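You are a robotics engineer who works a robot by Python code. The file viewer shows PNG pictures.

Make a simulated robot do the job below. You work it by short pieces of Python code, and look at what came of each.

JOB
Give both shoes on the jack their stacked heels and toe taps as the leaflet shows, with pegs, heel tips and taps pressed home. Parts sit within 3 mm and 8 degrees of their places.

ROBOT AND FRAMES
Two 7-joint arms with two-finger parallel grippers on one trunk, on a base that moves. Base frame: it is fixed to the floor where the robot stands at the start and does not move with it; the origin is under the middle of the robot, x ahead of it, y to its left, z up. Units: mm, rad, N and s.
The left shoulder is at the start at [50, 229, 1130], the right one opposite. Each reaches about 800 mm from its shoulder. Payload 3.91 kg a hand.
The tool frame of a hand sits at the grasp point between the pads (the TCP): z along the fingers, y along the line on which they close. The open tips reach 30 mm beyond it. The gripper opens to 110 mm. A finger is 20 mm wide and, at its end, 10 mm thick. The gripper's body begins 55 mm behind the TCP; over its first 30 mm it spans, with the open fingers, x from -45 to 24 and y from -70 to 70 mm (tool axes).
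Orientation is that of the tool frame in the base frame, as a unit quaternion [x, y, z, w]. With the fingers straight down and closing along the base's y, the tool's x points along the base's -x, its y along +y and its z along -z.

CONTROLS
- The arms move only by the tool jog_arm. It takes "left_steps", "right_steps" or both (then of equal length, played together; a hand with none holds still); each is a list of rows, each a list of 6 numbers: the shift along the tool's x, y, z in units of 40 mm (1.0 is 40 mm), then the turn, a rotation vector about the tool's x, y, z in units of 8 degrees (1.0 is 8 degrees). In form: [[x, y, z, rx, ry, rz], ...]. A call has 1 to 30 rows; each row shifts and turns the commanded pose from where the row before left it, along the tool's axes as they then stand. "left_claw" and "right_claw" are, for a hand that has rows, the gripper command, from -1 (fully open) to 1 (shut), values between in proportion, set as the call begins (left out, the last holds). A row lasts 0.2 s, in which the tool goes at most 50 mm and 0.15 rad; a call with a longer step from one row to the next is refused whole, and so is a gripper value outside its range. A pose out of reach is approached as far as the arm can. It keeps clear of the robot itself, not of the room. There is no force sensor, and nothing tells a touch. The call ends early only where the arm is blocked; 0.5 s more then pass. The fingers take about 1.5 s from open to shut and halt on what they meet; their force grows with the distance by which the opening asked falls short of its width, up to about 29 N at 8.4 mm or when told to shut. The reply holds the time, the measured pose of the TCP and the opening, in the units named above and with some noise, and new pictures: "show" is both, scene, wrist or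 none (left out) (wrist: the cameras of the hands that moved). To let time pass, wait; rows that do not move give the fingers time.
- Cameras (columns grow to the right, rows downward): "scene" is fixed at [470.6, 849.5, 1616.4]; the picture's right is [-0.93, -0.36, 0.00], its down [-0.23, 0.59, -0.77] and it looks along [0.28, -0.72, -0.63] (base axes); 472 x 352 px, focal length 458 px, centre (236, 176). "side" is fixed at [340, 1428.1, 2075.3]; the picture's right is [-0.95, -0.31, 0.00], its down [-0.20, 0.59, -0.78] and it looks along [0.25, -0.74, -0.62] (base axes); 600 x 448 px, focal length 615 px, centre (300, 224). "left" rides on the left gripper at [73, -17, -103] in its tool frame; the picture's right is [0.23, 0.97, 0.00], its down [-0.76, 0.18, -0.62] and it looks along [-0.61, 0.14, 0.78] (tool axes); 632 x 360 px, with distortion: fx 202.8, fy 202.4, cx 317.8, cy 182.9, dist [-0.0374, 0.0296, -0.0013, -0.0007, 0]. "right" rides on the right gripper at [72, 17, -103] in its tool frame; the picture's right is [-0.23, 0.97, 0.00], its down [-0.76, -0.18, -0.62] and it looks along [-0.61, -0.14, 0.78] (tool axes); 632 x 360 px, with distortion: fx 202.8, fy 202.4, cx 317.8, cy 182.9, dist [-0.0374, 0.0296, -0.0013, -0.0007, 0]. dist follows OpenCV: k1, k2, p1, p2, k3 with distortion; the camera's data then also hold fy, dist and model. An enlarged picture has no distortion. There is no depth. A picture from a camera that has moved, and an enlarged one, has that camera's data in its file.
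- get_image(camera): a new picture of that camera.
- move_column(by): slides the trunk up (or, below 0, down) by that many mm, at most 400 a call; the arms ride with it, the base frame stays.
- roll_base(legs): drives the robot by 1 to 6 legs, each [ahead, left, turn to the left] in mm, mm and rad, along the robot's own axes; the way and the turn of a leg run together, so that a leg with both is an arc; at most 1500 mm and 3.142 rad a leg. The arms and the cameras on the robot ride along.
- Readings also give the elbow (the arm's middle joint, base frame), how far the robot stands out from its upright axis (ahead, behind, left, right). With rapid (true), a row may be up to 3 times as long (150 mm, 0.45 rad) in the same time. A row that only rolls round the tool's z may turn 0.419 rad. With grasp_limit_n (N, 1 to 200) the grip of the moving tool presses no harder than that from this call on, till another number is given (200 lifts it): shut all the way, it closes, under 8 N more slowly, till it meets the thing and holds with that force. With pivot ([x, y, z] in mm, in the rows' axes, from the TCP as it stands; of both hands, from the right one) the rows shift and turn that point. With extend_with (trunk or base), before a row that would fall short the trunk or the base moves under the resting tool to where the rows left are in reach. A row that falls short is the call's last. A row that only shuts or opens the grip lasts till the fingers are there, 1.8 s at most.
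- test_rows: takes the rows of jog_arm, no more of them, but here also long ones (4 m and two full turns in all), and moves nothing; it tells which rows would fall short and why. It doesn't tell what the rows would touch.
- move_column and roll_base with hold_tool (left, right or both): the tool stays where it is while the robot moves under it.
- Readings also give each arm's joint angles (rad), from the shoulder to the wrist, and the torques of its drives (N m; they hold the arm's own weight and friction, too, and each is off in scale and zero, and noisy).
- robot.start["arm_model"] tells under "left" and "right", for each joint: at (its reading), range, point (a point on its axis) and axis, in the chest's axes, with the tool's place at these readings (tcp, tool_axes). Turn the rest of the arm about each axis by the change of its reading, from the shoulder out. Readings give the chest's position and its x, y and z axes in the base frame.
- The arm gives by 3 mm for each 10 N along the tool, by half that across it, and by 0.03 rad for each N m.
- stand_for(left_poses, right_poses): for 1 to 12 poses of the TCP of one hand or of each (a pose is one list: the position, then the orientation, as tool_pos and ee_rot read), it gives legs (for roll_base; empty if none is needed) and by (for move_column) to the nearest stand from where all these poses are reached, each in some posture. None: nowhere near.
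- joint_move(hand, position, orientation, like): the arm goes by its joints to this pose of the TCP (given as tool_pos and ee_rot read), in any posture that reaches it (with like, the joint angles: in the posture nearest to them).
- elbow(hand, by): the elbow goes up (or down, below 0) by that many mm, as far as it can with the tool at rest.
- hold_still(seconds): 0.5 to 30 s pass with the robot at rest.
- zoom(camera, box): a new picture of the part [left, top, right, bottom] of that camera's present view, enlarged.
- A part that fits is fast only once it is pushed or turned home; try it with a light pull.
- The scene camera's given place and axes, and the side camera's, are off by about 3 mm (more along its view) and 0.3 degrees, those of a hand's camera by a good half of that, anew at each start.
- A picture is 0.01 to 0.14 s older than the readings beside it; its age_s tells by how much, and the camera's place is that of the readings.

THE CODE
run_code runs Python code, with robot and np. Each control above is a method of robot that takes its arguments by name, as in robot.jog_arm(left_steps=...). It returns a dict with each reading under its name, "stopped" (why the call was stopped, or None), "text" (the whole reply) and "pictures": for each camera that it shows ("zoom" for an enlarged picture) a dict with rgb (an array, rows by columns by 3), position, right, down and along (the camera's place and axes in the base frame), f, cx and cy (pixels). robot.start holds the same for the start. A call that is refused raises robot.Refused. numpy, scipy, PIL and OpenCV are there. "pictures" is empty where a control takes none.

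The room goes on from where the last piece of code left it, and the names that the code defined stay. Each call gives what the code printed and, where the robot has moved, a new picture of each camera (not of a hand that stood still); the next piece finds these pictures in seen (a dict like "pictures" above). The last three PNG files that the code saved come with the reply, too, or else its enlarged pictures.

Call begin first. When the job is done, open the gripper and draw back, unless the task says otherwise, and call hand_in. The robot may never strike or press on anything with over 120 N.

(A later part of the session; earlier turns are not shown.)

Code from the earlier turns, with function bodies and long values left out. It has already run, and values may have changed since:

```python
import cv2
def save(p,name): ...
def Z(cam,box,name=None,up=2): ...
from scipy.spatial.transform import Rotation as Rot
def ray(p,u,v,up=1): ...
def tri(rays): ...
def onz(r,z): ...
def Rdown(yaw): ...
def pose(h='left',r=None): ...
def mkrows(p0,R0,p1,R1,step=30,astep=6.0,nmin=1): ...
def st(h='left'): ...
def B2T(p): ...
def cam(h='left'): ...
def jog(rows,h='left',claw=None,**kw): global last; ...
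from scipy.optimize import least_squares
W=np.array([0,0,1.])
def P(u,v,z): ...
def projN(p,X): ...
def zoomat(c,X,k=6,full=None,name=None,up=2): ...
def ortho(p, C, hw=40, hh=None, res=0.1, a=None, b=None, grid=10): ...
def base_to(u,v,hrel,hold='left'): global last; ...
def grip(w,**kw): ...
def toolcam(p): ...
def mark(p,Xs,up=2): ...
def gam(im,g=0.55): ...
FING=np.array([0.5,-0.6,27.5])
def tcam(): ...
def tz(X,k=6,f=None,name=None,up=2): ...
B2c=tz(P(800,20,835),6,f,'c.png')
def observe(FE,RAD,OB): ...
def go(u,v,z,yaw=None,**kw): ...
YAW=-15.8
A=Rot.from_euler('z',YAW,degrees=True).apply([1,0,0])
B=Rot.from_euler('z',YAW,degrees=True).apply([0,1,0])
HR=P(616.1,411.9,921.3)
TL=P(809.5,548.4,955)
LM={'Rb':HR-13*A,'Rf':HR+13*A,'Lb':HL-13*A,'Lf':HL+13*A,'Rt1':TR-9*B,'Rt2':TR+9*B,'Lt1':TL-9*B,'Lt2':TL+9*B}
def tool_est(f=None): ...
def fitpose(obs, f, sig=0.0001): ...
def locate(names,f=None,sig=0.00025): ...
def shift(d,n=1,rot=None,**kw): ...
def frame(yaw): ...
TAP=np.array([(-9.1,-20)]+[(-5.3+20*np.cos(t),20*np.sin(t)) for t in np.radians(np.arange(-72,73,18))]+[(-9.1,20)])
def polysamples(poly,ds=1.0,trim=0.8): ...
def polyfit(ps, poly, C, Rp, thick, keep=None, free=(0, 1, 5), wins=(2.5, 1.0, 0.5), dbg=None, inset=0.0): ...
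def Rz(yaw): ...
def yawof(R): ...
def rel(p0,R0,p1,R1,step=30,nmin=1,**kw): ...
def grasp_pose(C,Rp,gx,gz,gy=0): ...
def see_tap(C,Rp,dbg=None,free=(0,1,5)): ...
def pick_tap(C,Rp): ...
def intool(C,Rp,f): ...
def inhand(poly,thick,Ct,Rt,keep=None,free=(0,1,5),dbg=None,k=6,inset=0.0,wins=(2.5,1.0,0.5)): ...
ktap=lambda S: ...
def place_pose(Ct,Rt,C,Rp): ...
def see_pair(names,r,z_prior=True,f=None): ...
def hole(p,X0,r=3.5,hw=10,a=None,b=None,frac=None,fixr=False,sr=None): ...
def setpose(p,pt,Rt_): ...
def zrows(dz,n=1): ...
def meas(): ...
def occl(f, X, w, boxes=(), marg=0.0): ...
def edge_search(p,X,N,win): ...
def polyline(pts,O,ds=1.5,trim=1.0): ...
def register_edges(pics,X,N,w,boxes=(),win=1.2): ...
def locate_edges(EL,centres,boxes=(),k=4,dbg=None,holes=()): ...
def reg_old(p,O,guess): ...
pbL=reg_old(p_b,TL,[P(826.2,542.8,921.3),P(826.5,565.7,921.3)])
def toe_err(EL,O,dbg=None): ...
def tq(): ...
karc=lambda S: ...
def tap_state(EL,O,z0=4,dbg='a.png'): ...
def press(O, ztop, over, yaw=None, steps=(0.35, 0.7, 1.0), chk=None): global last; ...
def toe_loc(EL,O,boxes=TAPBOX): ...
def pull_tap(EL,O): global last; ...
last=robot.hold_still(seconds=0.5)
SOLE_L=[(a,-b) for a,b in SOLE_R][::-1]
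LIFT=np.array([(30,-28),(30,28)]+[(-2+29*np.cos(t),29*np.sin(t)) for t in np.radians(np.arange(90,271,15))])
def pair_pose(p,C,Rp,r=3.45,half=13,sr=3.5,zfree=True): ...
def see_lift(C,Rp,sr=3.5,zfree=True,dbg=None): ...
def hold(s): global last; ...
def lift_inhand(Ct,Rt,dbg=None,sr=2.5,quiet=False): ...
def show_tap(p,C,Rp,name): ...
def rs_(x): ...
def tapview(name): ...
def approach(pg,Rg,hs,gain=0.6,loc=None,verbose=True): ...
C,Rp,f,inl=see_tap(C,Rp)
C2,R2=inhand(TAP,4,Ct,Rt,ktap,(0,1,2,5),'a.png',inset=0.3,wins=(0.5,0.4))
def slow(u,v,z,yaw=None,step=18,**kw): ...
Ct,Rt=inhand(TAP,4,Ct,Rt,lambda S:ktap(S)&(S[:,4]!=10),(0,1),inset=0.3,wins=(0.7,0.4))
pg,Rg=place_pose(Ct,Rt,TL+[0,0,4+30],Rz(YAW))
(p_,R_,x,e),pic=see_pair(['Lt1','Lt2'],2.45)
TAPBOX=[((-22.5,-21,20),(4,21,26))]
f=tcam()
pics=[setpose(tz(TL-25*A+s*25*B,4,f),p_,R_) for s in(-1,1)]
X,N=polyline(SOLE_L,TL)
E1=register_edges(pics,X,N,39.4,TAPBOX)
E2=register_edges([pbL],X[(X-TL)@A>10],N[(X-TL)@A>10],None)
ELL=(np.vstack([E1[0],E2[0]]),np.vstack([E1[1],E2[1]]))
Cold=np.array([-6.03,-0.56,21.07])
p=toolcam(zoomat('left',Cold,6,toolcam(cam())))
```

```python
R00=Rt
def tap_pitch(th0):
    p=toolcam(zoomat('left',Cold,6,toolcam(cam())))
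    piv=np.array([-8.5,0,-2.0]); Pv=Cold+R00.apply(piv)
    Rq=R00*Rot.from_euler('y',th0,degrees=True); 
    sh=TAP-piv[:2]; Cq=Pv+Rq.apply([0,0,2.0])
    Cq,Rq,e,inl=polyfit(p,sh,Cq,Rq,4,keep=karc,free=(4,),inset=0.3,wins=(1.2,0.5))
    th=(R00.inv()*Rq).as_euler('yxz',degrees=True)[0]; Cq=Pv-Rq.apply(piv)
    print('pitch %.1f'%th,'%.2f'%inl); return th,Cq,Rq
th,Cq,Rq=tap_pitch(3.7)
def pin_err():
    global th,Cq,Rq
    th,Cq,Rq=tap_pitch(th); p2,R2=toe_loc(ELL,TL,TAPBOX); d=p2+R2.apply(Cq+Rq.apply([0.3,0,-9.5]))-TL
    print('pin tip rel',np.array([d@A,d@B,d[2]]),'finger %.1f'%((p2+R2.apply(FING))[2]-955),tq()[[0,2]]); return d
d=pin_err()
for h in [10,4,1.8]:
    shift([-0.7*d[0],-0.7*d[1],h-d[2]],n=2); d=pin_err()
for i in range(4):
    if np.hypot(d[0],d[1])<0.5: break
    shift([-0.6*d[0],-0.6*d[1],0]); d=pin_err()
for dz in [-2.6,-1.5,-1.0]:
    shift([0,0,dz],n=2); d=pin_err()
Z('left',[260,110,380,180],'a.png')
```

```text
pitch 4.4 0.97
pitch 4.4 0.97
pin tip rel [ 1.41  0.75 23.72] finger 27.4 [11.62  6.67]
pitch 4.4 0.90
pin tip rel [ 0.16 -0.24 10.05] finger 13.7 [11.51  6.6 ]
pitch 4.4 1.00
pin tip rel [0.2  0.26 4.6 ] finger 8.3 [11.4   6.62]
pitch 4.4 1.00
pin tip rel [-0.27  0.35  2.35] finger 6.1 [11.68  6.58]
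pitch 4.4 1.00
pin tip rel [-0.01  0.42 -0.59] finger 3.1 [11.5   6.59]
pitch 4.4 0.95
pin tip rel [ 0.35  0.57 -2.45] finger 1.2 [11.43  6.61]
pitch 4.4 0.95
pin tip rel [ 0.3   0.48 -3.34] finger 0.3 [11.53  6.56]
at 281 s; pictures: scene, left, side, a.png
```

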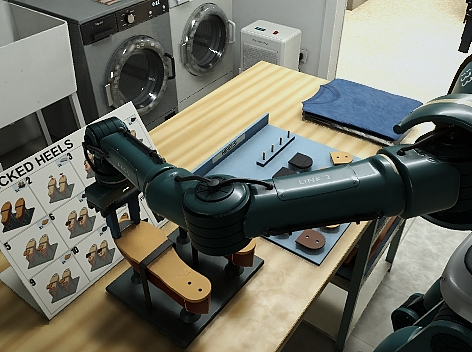

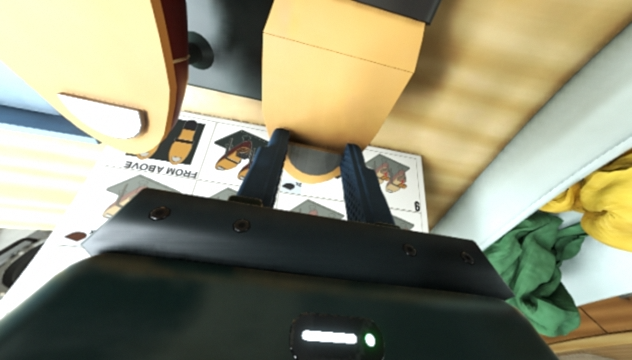

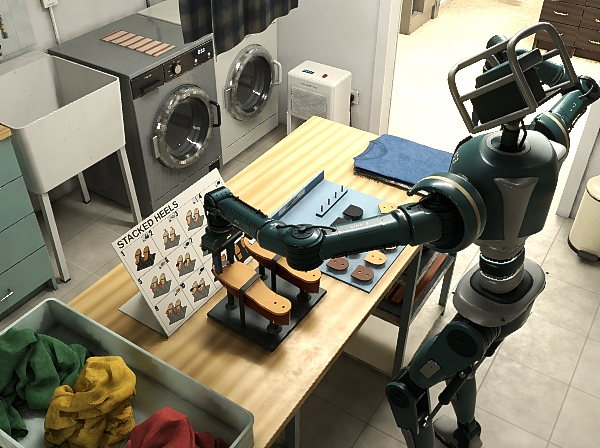

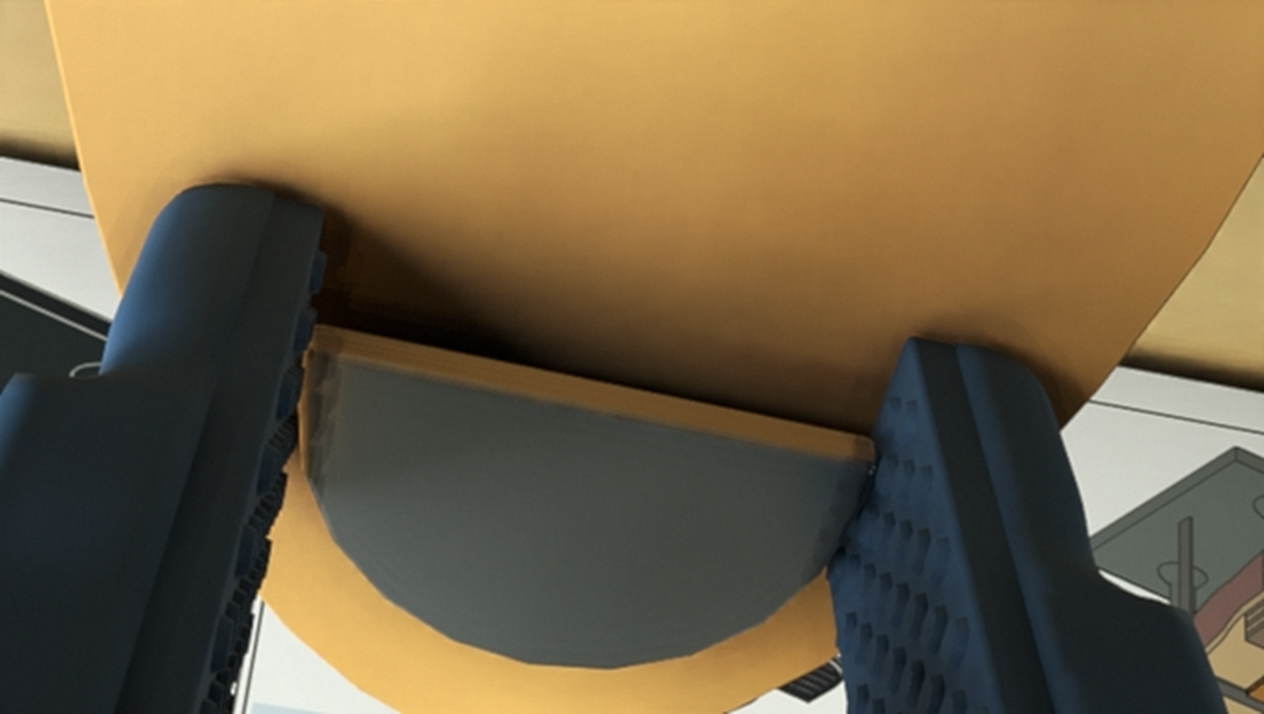

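```python
shift([0,0,0.5]); grip(50); shift([0,0,14],n=3); tap_state(ELL,TL)
print('control, not pressed'); pull_tap(ELL,TL); tap_state(ELL,TL)
```

```text
tap [0.   0.39 3.36] 0.90 128
control, not pressed
at [0.47 0.74 0.88]
w 39.7
hand [0.27 0.41 1.87] tap z 4.26 w 39.8 [ 0.39  0.44  0.17  0.35 -0.02 -0.08  0.05]
hand [ 0.38 -0.18  4.75] tap z 4.63 w 39.8 [ 0.33  0.48  0.24  0.28  0.05  0.   -0.04]
hand [0.54 0.03 6.39] tap z 6.09 w 39.7 [ 0.42  0.31  0.11  0.2   0.   -0.09  0.04]
LOOSE
tap [0.   0.13 2.83] 0.93 131
at 292 s; pictures: scene, left, side, a.png
```

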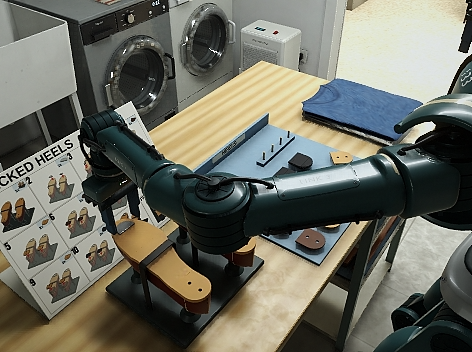

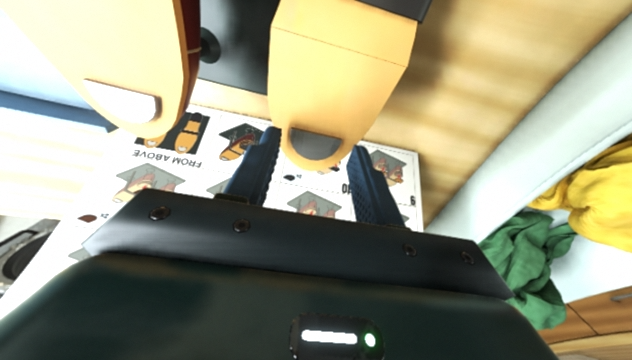

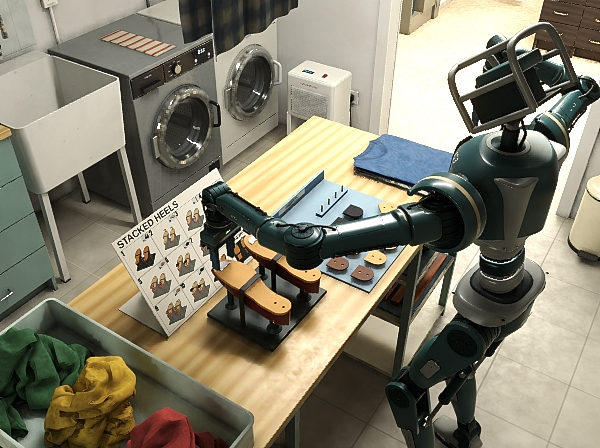

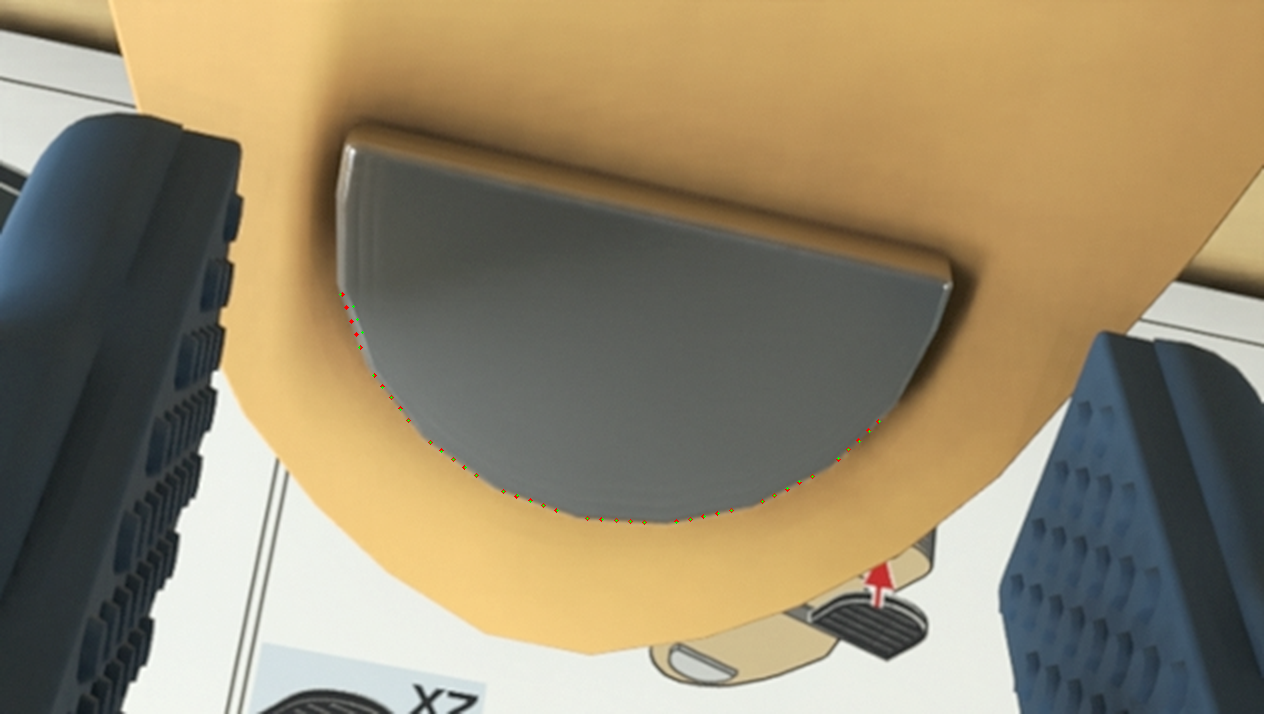

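```python
grip(0); press(TL,958.8,13,steps=(0.5,1.0)); grip(50); tap_state(ELL,TL); pull_tap(ELL,TL); tap_state(ELL,TL)
```

```text
cmd -6.5 tip rel [-0.25 -0.07 -0.16] dq [-4.07 -1.15 -2.34  0.38  0.26  0.43  0.04]
cmd -13.0 tip rel [-0.88  0.23  0.06] dq [-9.96 -3.41 -4.95 -0.04  0.29  0.8   0.04]
held [-0.88  0.2   0.05] [-9.15 -2.98 -5.12  0.45  0.36  0.72  0.04]
tap [-0.   0.2  2.7] 0.85 153
at [ 0.67  0.28 -0.42]
w 39.6
hand [-0.93  0.51  1.88] tap z 3.93 w 39.7 [ 0.34  0.28 -0.03 -0.17 -0.05 -0.1  -0.03]
hand [-0.07  0.49  4.44] tap z 3.58 w 25.5 [-0.03 -0.03  0.11 -0.09 -0.02 -0.05 -0.06]
hand [-0.76  0.07  5.73] tap z 4.69 w 0.1 [ 0.27 -0.6   0.27 -0.2  -0.04 -0.07 -0.06]
tap [-0.    0.16  2.79] 0.88 150
at 309 s; pictures: scene, left, side, a.png
```

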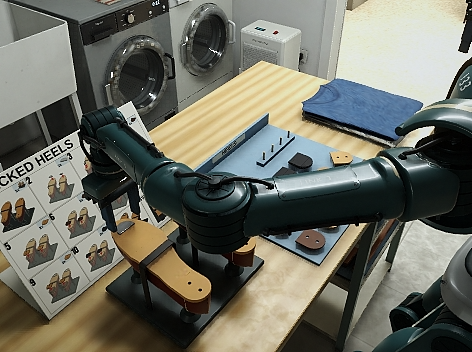

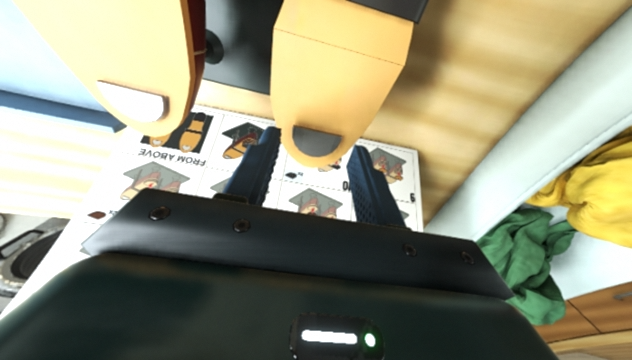

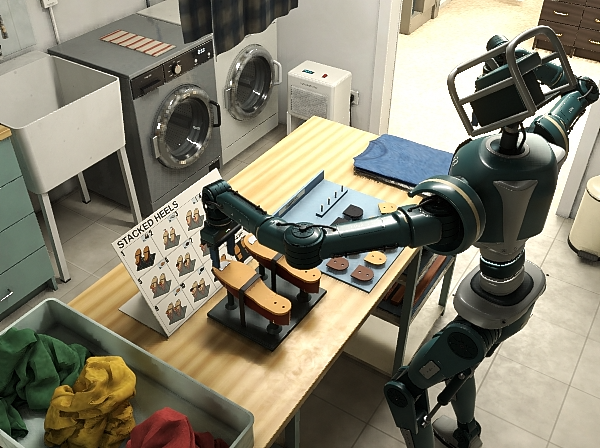

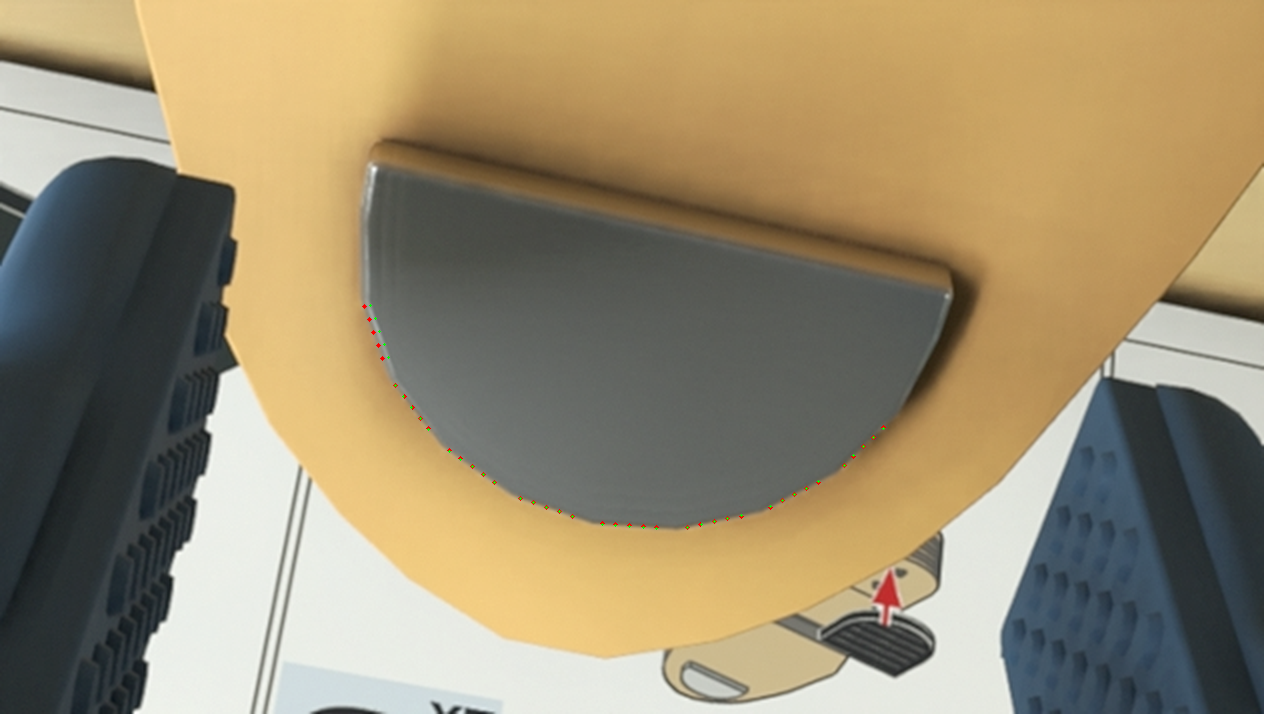

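```python
go(803,548,1040); go(680,250,1040)
base_to(212,-20,-15)
last=robot.move_column(by=-45,hold_tool='left'); st()
p,R=pose()
for tgt in [(790,-100,870),(618,556,960),(537,238,850),(537,-98,850)]:
    print(tgt,robot.test_rows(left_steps=mkrows(p,R,P(*tgt),Rdown(YAW),step=60))['text'])
go(740,-20,1000); go(740,-25,930,claw=1-2*30/110); st()
f=tcam(); G1=tz(P(795,-25,835),2.2,f,'a.png')
```

```text
base [208.13  93.35] -14.908396905828974 stopped in leg 2: the robot was blocked (the scanner: something stands in the base's way); the commanded pose is now the measured one []
left [ 718.6   63.4 1040.7] [0.14, 0.99, -0.001, 0.001] w 50.1 q [1.428, 1.087, -1.395, 1.993, 1.529, -1.642, 1.138] elb [650.8, 353.9, 1213.3] chest [225.8, 31.8, 1229.5]
left [ 718.6   63.4 1040.9] [0.14, 0.99, -0.001, 0.001] w 50.1 q [1.508, 1.079, -1.347, 1.983, 1.611, -1.737, 1.145] elb [656.4, 349.1, 1177.7] chest [224.8, 31.4, 1186.3]
(790, -100, 870) left hand would fall short: row 7 (row 7: the arm is stretched; short by 23.0 mm and 0.0 rad; no clear posture reaches the last pose from here; it does with the base 100.0 mm ahead and 0.0 to the left; it does with the tool turned by [-0.14, -0.506, 0.0] rad about the base axes; with extend_with the robot looks for a place from which the rows are in reach)
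(618, 556, 960) every row is in reach
(537, 238, 850) every row is in reach
(537, -98, 850) every row is in reach
left [ 707.1 -215.9  928.7] [0.14, 0.99, -0.002, 0.0] w 30.2 q [1.398, 0.169, -1.497, 1.141, 1.396, -1.536, 1.206] elb [665.9, 80.8, 1131.2] chest [225.5, 32.8, 1183.8]
at 326 s; pictures: scene, right, left, side, a.png
```

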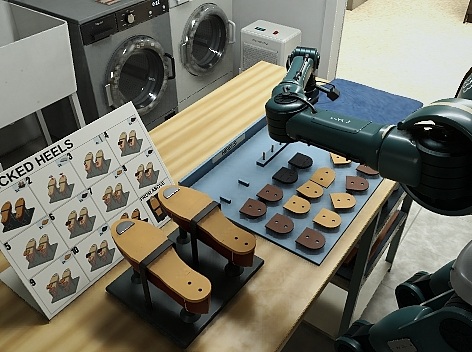

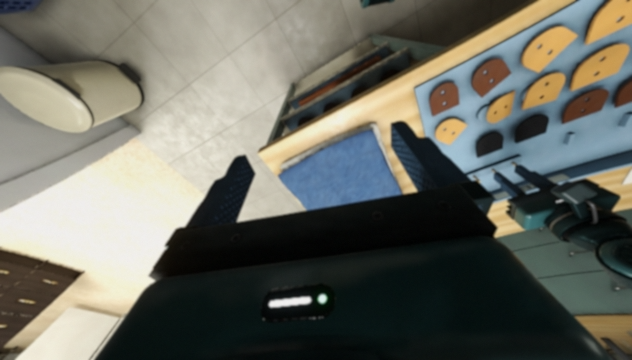

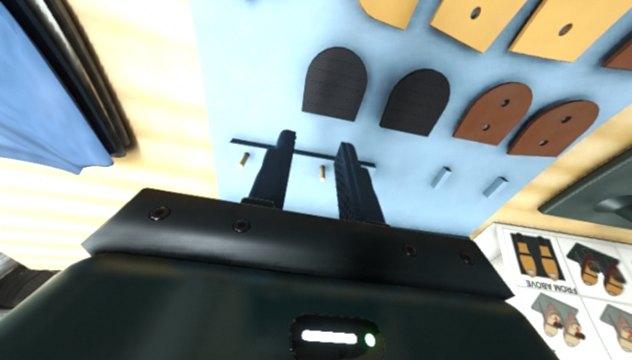

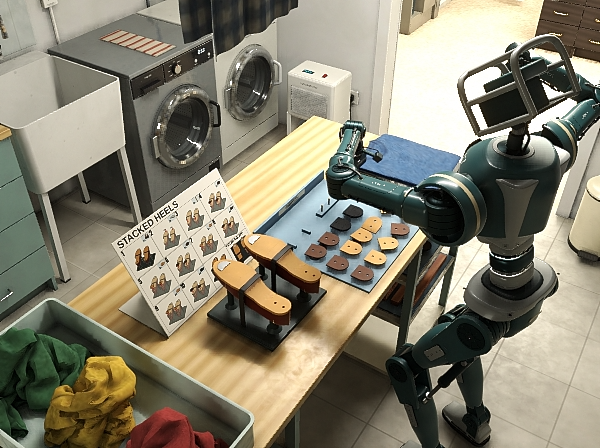

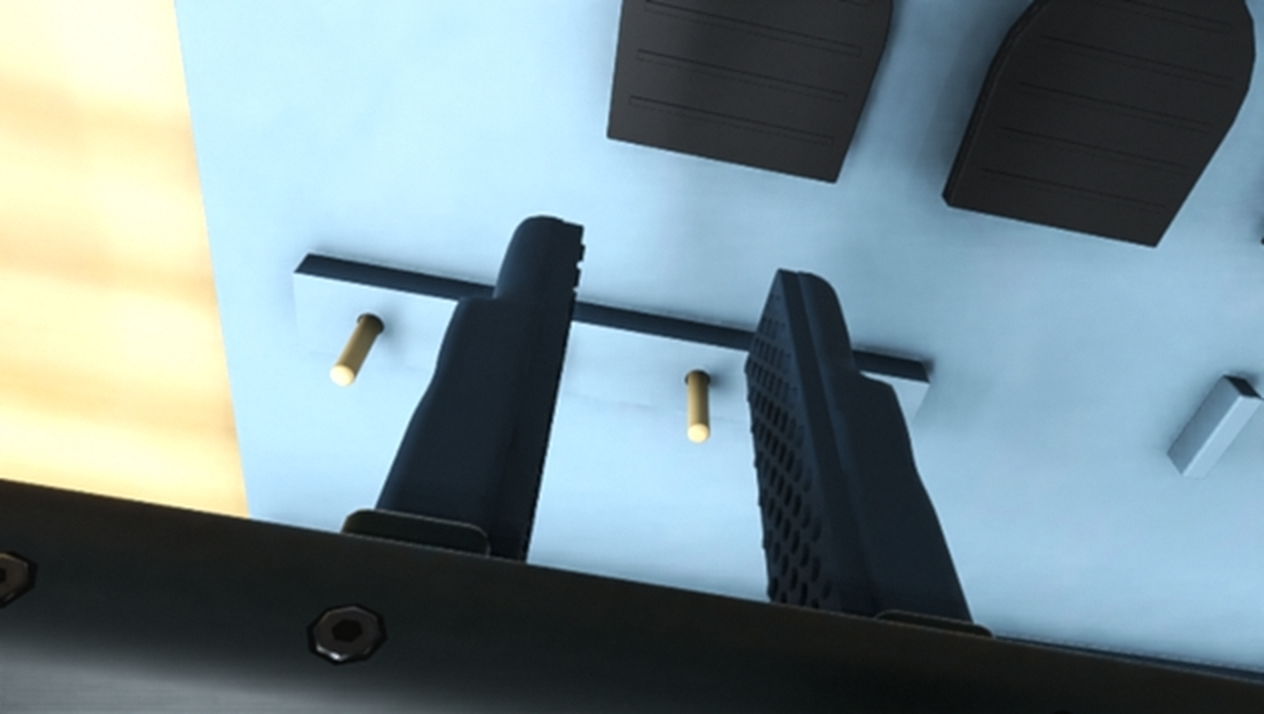

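```python
go(760,15,930,claw=1-2*84/110); go(760,15,905); f=tcam(); G2=tz(P(797,15,835),3.4,f,'a.png')
go(805,25,905); f=tcam(); G3=tz(P(797,15,835),3.4,f,'b.png'); st()
go(760,25,1030); go(630,412,1030); go(630,412,985)
(p_,R_,x,e),pic=see_pair(['Rb','Rf'],3.35); print(x,e); f=tcam(); HRp=setpose(tz(HR+15*A,3,f),p_,R_)
save(ortho(HRp,HR+15*A,50,55,res=0.1,a=A,b=B),'c.png'); st()
```

```text
left [ 783.5 -183.6  904. ] [0.138, 0.99, -0.002, 0.001] w 84.2 q [1.374, 0.199, -1.496, 0.911, 1.396, -1.475, 0.956] elb [664.9, 91.6, 1127.8] chest [225.9, 32.0, 1184.8]
[-0.21  0.93  0.96  0.   -0.   -0.  ] 0.11407321861150747
left [715.5 233.3 983.1] [0.137, 0.991, 0.002, 0.0] w 84.2 q [1.333, 1.637, -1.377, 2.119, 1.559, -1.529, 0.73] elb [538.7, 476.0, 1188.4] chest [226.2, 31.7, 1182.6]
at 334 s; pictures: scene, left, side, a.png, b.png, c.png
```

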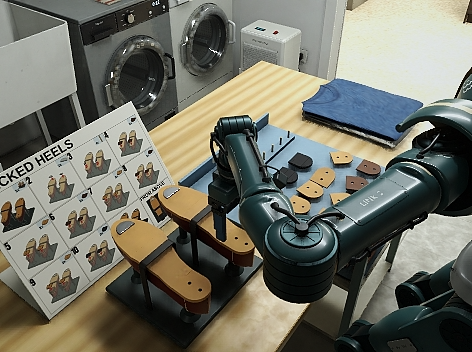

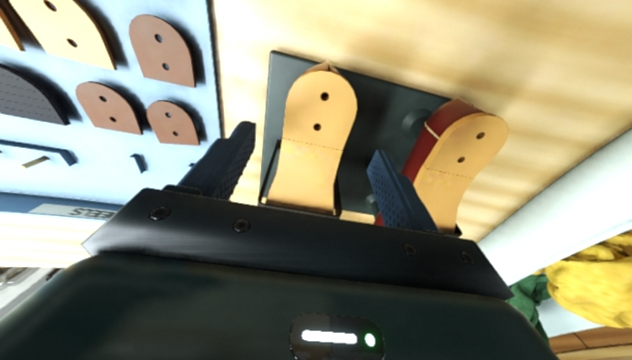

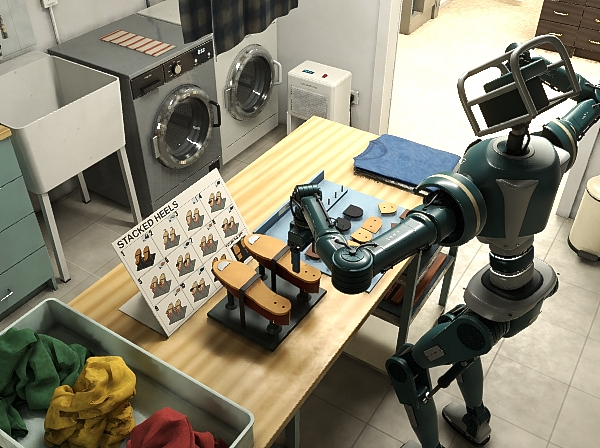

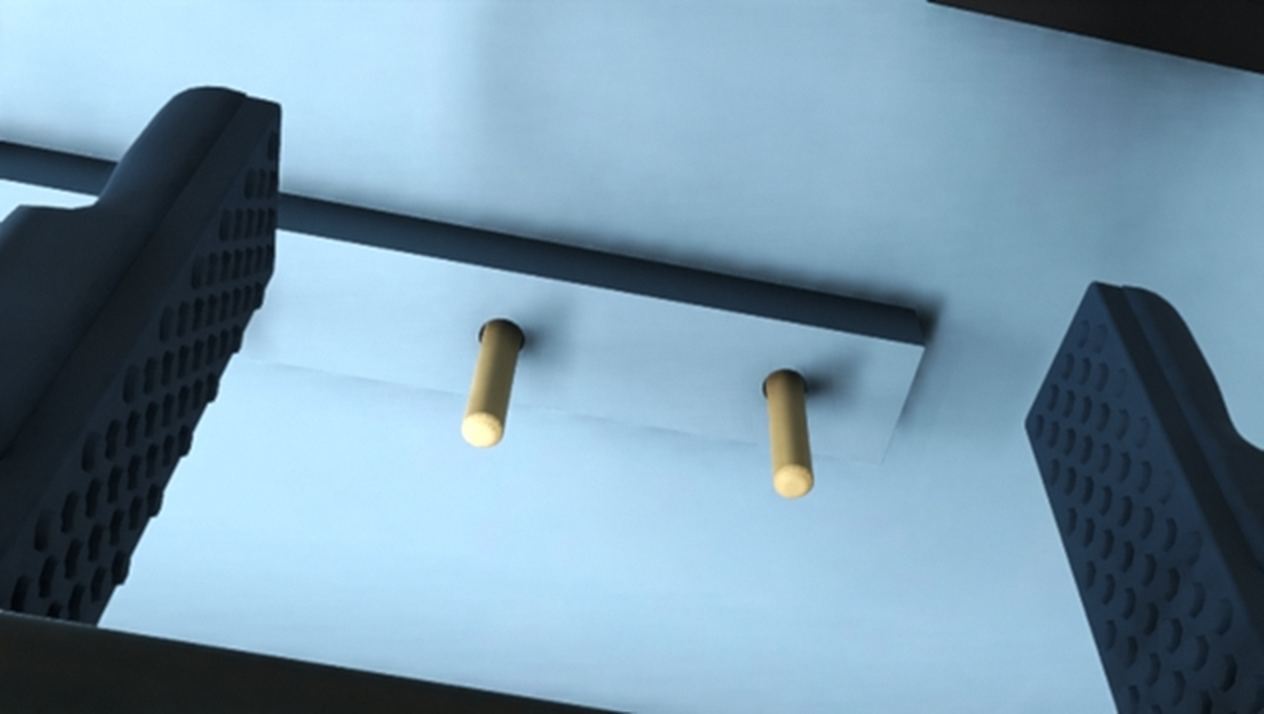

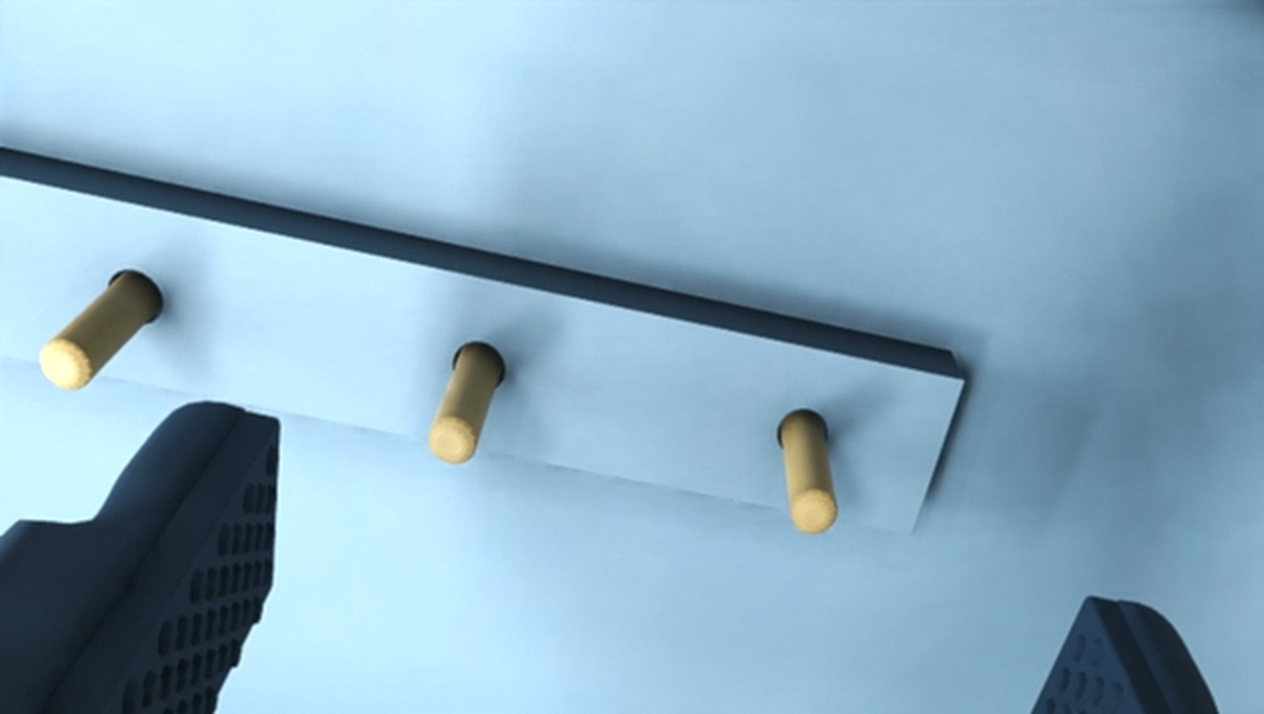

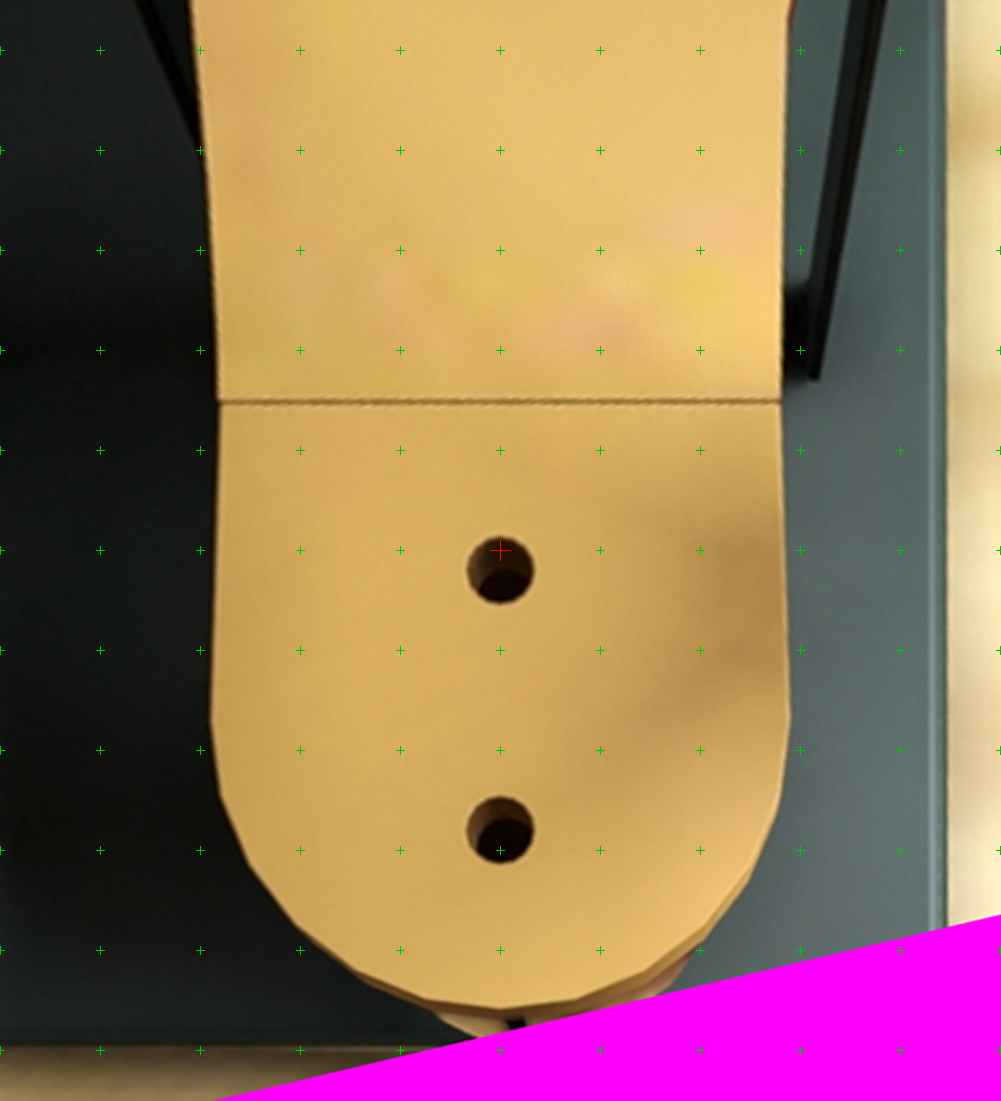

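```python
for nm,a,b in [('b1',(785,386),(803,431)),('t1',(793,481),(813,511)),('b2',(501,336),(479,365)),('t2',(482,429),(452,440))]:
    X,e=tri([ray(G2,*a,2),ray(G3,*b,2)]); print(nm,B2T(X),e)
print(B2T(tri([ray(G2,924,346,2),ray(G3,964,380,2)])[0]))
for zr in (820.7,822.7):
    print(zr,[B2T(onz(ray(G3,*uv,2),zr)) for uv in [(803,431),(479,365),(135,296)]],[B2T(onz(ray(G2,*uv,2),zr)) for uv in [(785,386),(501,336)]],B2T(onz(ray(G1,370,323,2),zr)))
print(B2T(B2c['position']))
b1=onz(ray(G3,803,431,2),820.7); o=B2c['position']; n=b1-o; n[2]=0; n/=np.linalg.norm(n)
save(ortho(B2c,b1+[0,0,14],12,22,res=0.04,a=W,b=np.cross(W,n),grid=2),'a.png')
```

```text
b1 [808.25  42.35 816.84] [0.33 0.33]
t1 [808.58  42.27 842.83] [0.33 0.33]
b2 [809.08  -5.59 816.31] [0.18 0.18]
t2 [809.32  -5.56 842.5 ] [0.22 0.22]
[796.2   63.11 815.91]
820.7 [array([806.83,  41.39, 820.7 ]), array([807.43,  -5.39, 820.7 ]), array([808.17, -52.17, 820.7 ])] [array([805.77,  41.82, 820.7 ]), array([806.26,  -5.29, 820.7 ])] [808.41 -97.34 820.7 ]
822.7 [array([806.06,  41.06, 822.7 ]), array([806.65,  -5.22, 822.7 ]), array([807.38, -51.51, 822.7 ])] [array([804.52,  41.38, 822.7 ]), array([805.  ,  -5.23, 822.7 ])] [807.09 -96.79 822.7 ]
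[581.58  89.41 909.72]
at 334 s; pictures: a.png
```

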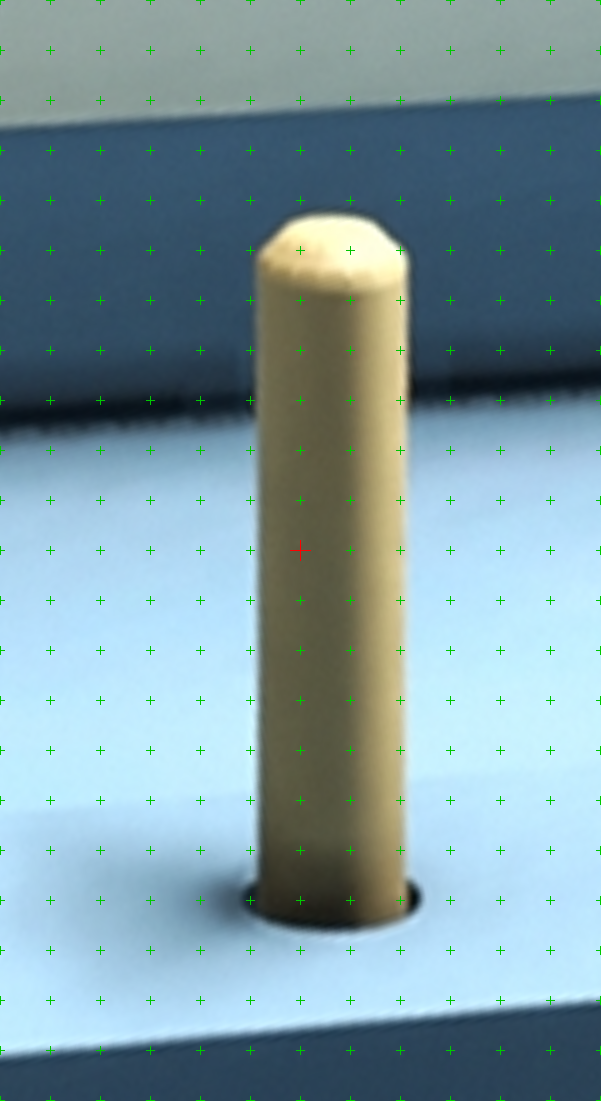

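```python
def heel_edges(O):
    S=polysamples(LIFT,1.5,1.2); return O+S[:,:1]*A+S[:,1:2]*B, S[:,2:3]*A+S[:,3:4]*B
def arcfit(p,C,r,a,b,angs,wins=(1.5,0.6,0.4),dbg=None):
    C=np.array(C,float); an=np.radians(angs); N=np.cos(an)[:,None]*a+np.sin(an)[:,None]*b
    for win in wins:
        Q,ok=edge_search(p,C+r*N,N,win)
        if ok.sum()<6: return None
        xy=np.c_[(Q[ok]-C)@a,(Q[ok]-C)@b]
        s=least_squares(lambda q:np.linalg.norm(xy-q,axis=1)-r,[0,0],loss='cauchy',f_scale=max(0.08,win/6)); C=C+s.x[0]*a+s.x[1]*b
    if dbg: 
        im=mark(p,[C]); 
        for Y in Q[ok]: cv2.circle(im,tuple(int(round(t)) for t in projN(p,Y)*2-0.5),1,(255,0,0),-1)
        save(im,dbg)
    return C,(np.abs(s.fun)<0.15).sum()/len(an)
PEG=[P(806.8,41.5,820.8),P(807.4,-5.4,820.8),P(808.1,-52.3,820.8),P(808.7,-99.2,820.8)]
def see_peg(X,dbg=None):
    f=tcam(); p=tz(X+[0,0,13],6,f)
    t=arcfit(p,X+[0,0,25.6],3.0,A,B,np.arange(-80,81,5),dbg=dbg)   # far half of the top
    return t[0],t[1],f
go(630,412,1030); go(790,42,1020,claw=1-2*24/110); go(806,41.5,900)
t,inl,f=see_peg(PEG[0],'a.png'); print(B2T(t),inl); st()
```

```text
[805.22  41.66 846.4 ] 1.0
left [ 790.8 -167.8  899.1] [0.136, 0.991, -0.001, 0.002] w 24.2 q [1.356, 0.255, -1.48, 0.963, 1.377, -1.477, 0.955] elb [669.3, 109.6, 1121.1] chest [226.2, 31.8, 1182.2]
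at 340 s; pictures: scene, left, side, a.png
```

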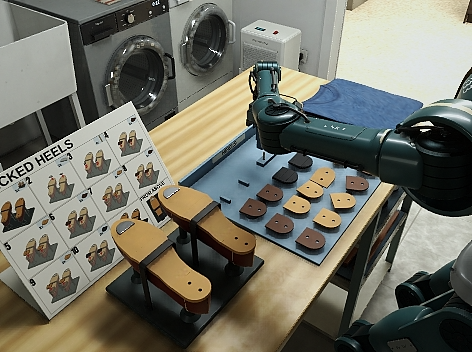

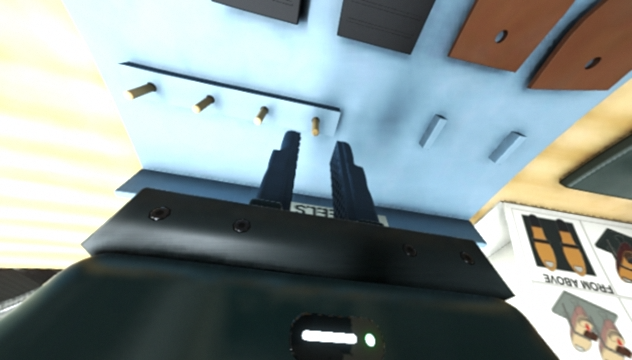

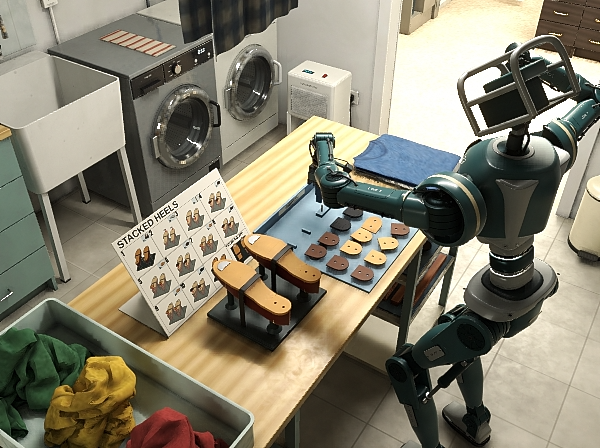

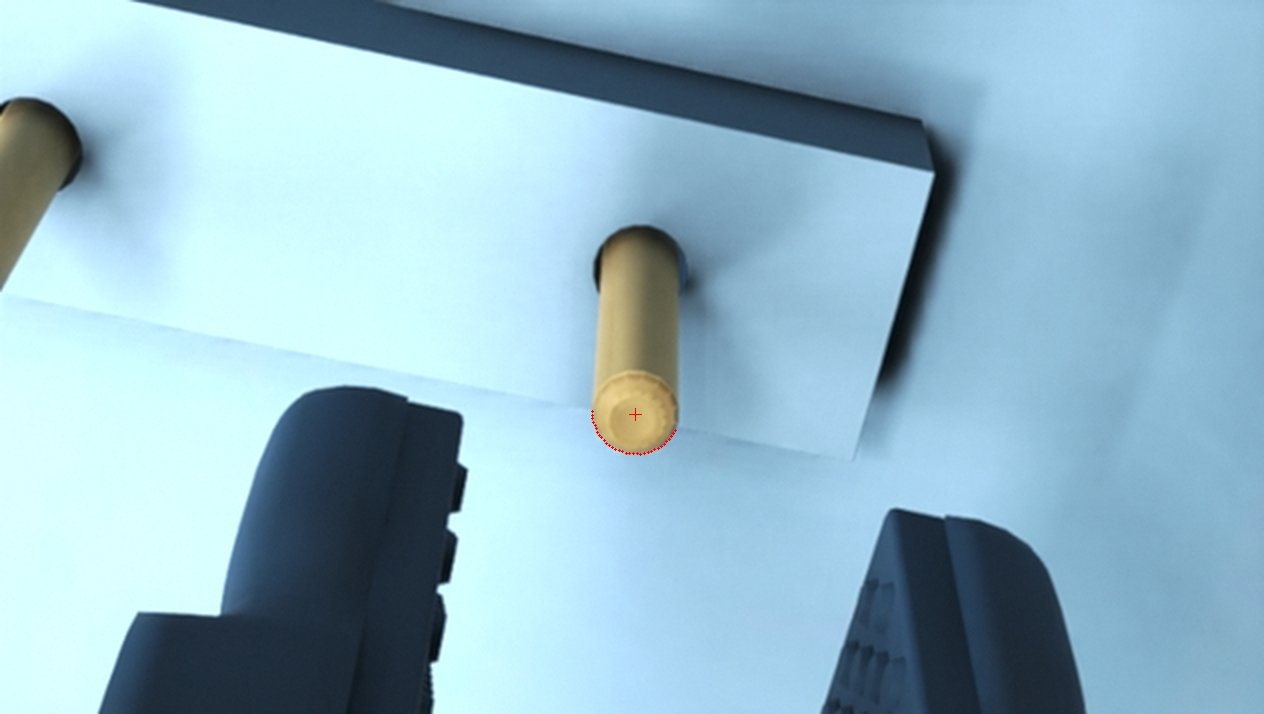

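```python
def see_peg(X,dbg=None):
    f=tcam(); p=tz(X+[0,0,13],6,f)
    t=arcfit(p,X+[0,0,25.4],3.0,A,B,np.arange(-80,81,5),dbg=dbg)
    b=arcfit(p,t[0]-[0,0,25.4],3.6,A,B,np.arange(100,261,5),wins=(0.8,0.4))
    print('  top',B2T(t[0]),'%.2f'%t[1],'foot',None if b is None else (B2T(b[0]),round(b[1],2)))
    return t[0],f
def peg_loc(X):
    def loc():
        t,f=see_peg(X); p0,R0=tool_est(f); p1,R1=f['tool']
        # keep the averaged height, move along the sight line of the peg top
        c=f['position']; d=t-c; c2=c+[0,0,p0[2]-p1[2]]; t2=c2+d*(t[2]-c2[2])/d[2]
        return p1+[0,0,p0[2]-p1[2]]+(X+[0,0,25.4]-t2),R0
    return loc
def pick_peg(X):
    Rg=Rdown(YAW); pg=X+[0,0,26.8-13]-Rg.apply(FING); loc=peg_loc(X)
    approach(pg,Rg,[20,8,2,0],loc=loc)
    for i in range(3):
        p,R=loc(); e=B2T(pg-p)
        if abs(e[1])<0.6 and abs(e[0])<1.5 and abs(e[2])<1.0: break
        shift(0.6*(pg-p))
    p,R=loc(); bt=R.inv().apply(X+[0,0,-10]-p); tp=R.inv().apply(X+[0,0,25.4]-p); print('peg bottom in tool',bt,'top',tp)
    return bt,tp
bt,tp=pick_peg(PEG[0])
print(grip(12)); print(grip(0,grasp_limit_n=20)); hold(0.6); print(last['left_grip_width'])
Z('left',[280,100,360,160],'a.png')
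shift([0,0,5],n=2); shift([0,0,10],n=3); shift([0,0,15],n=2); print(last['left_grip_width'])
p=toolcam(zoomat('left',[0,0,35],6,toolcam(cam()))); save(mark(p,[bt,tp]),'b.png')
```

```text
top [805.31  41.68 846.2 ] 1.00 foot (array([805.01,  41.61, 820.8 ]), np.float64(1.0))
  top [806.65  42.93 846.2 ] 1.00 foot (array([806.26,  42.85, 820.8 ]), np.float64(0.97))
h 20 [-1.36 -0.99 20.35] [15.3   5.92]
  top [806.64  42.93 846.2 ] 1.00 foot (array([806.25,  42.86, 820.8 ]), np.float64(0.97))
  top [807.79  42.17 846.2 ] 1.00 foot (array([807.31,  42.08, 820.8 ]), np.float64(0.97))
h 8 [-0.18  0.09  7.04] [16.08  5.66]
  top [807.79  42.17 846.2 ] 1.00 foot (array([807.31,  42.07, 820.8 ]), np.float64(0.94))
  top [806.26  40.87 846.2 ] 1.00 foot (array([805.77,  40.77, 820.8 ]), np.float64(0.91))
h 2 [0.79 0.59 3.42] [15.41  5.54]
  top [806.26  40.86 846.2 ] 1.00 foot (array([805.77,  40.78, 820.8 ]), np.float64(0.94))
  top [807.4   41.98 846.2 ] 1.00 foot (array([806.94,  41.92, 820.8 ]), np.float64(0.91))
h 0 [0.54 0.4  0.79] [15.13  5.73]
  top [807.4   41.98 846.2 ] 1.00 foot (array([806.94,  41.92, 820.8 ]), np.float64(0.91))
  top [807.4   41.98 846.2 ] 1.00 foot (array([806.94,  41.93, 820.8 ]), np.float64(0.91))
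peg bottom in tool [ 1.16 -0.94 52.08] top [ 1.07 -0.98 16.68]
12.1
5.0
5.0
5.0
at 348 s; pictures: scene, left, side, a.png, b.png
```

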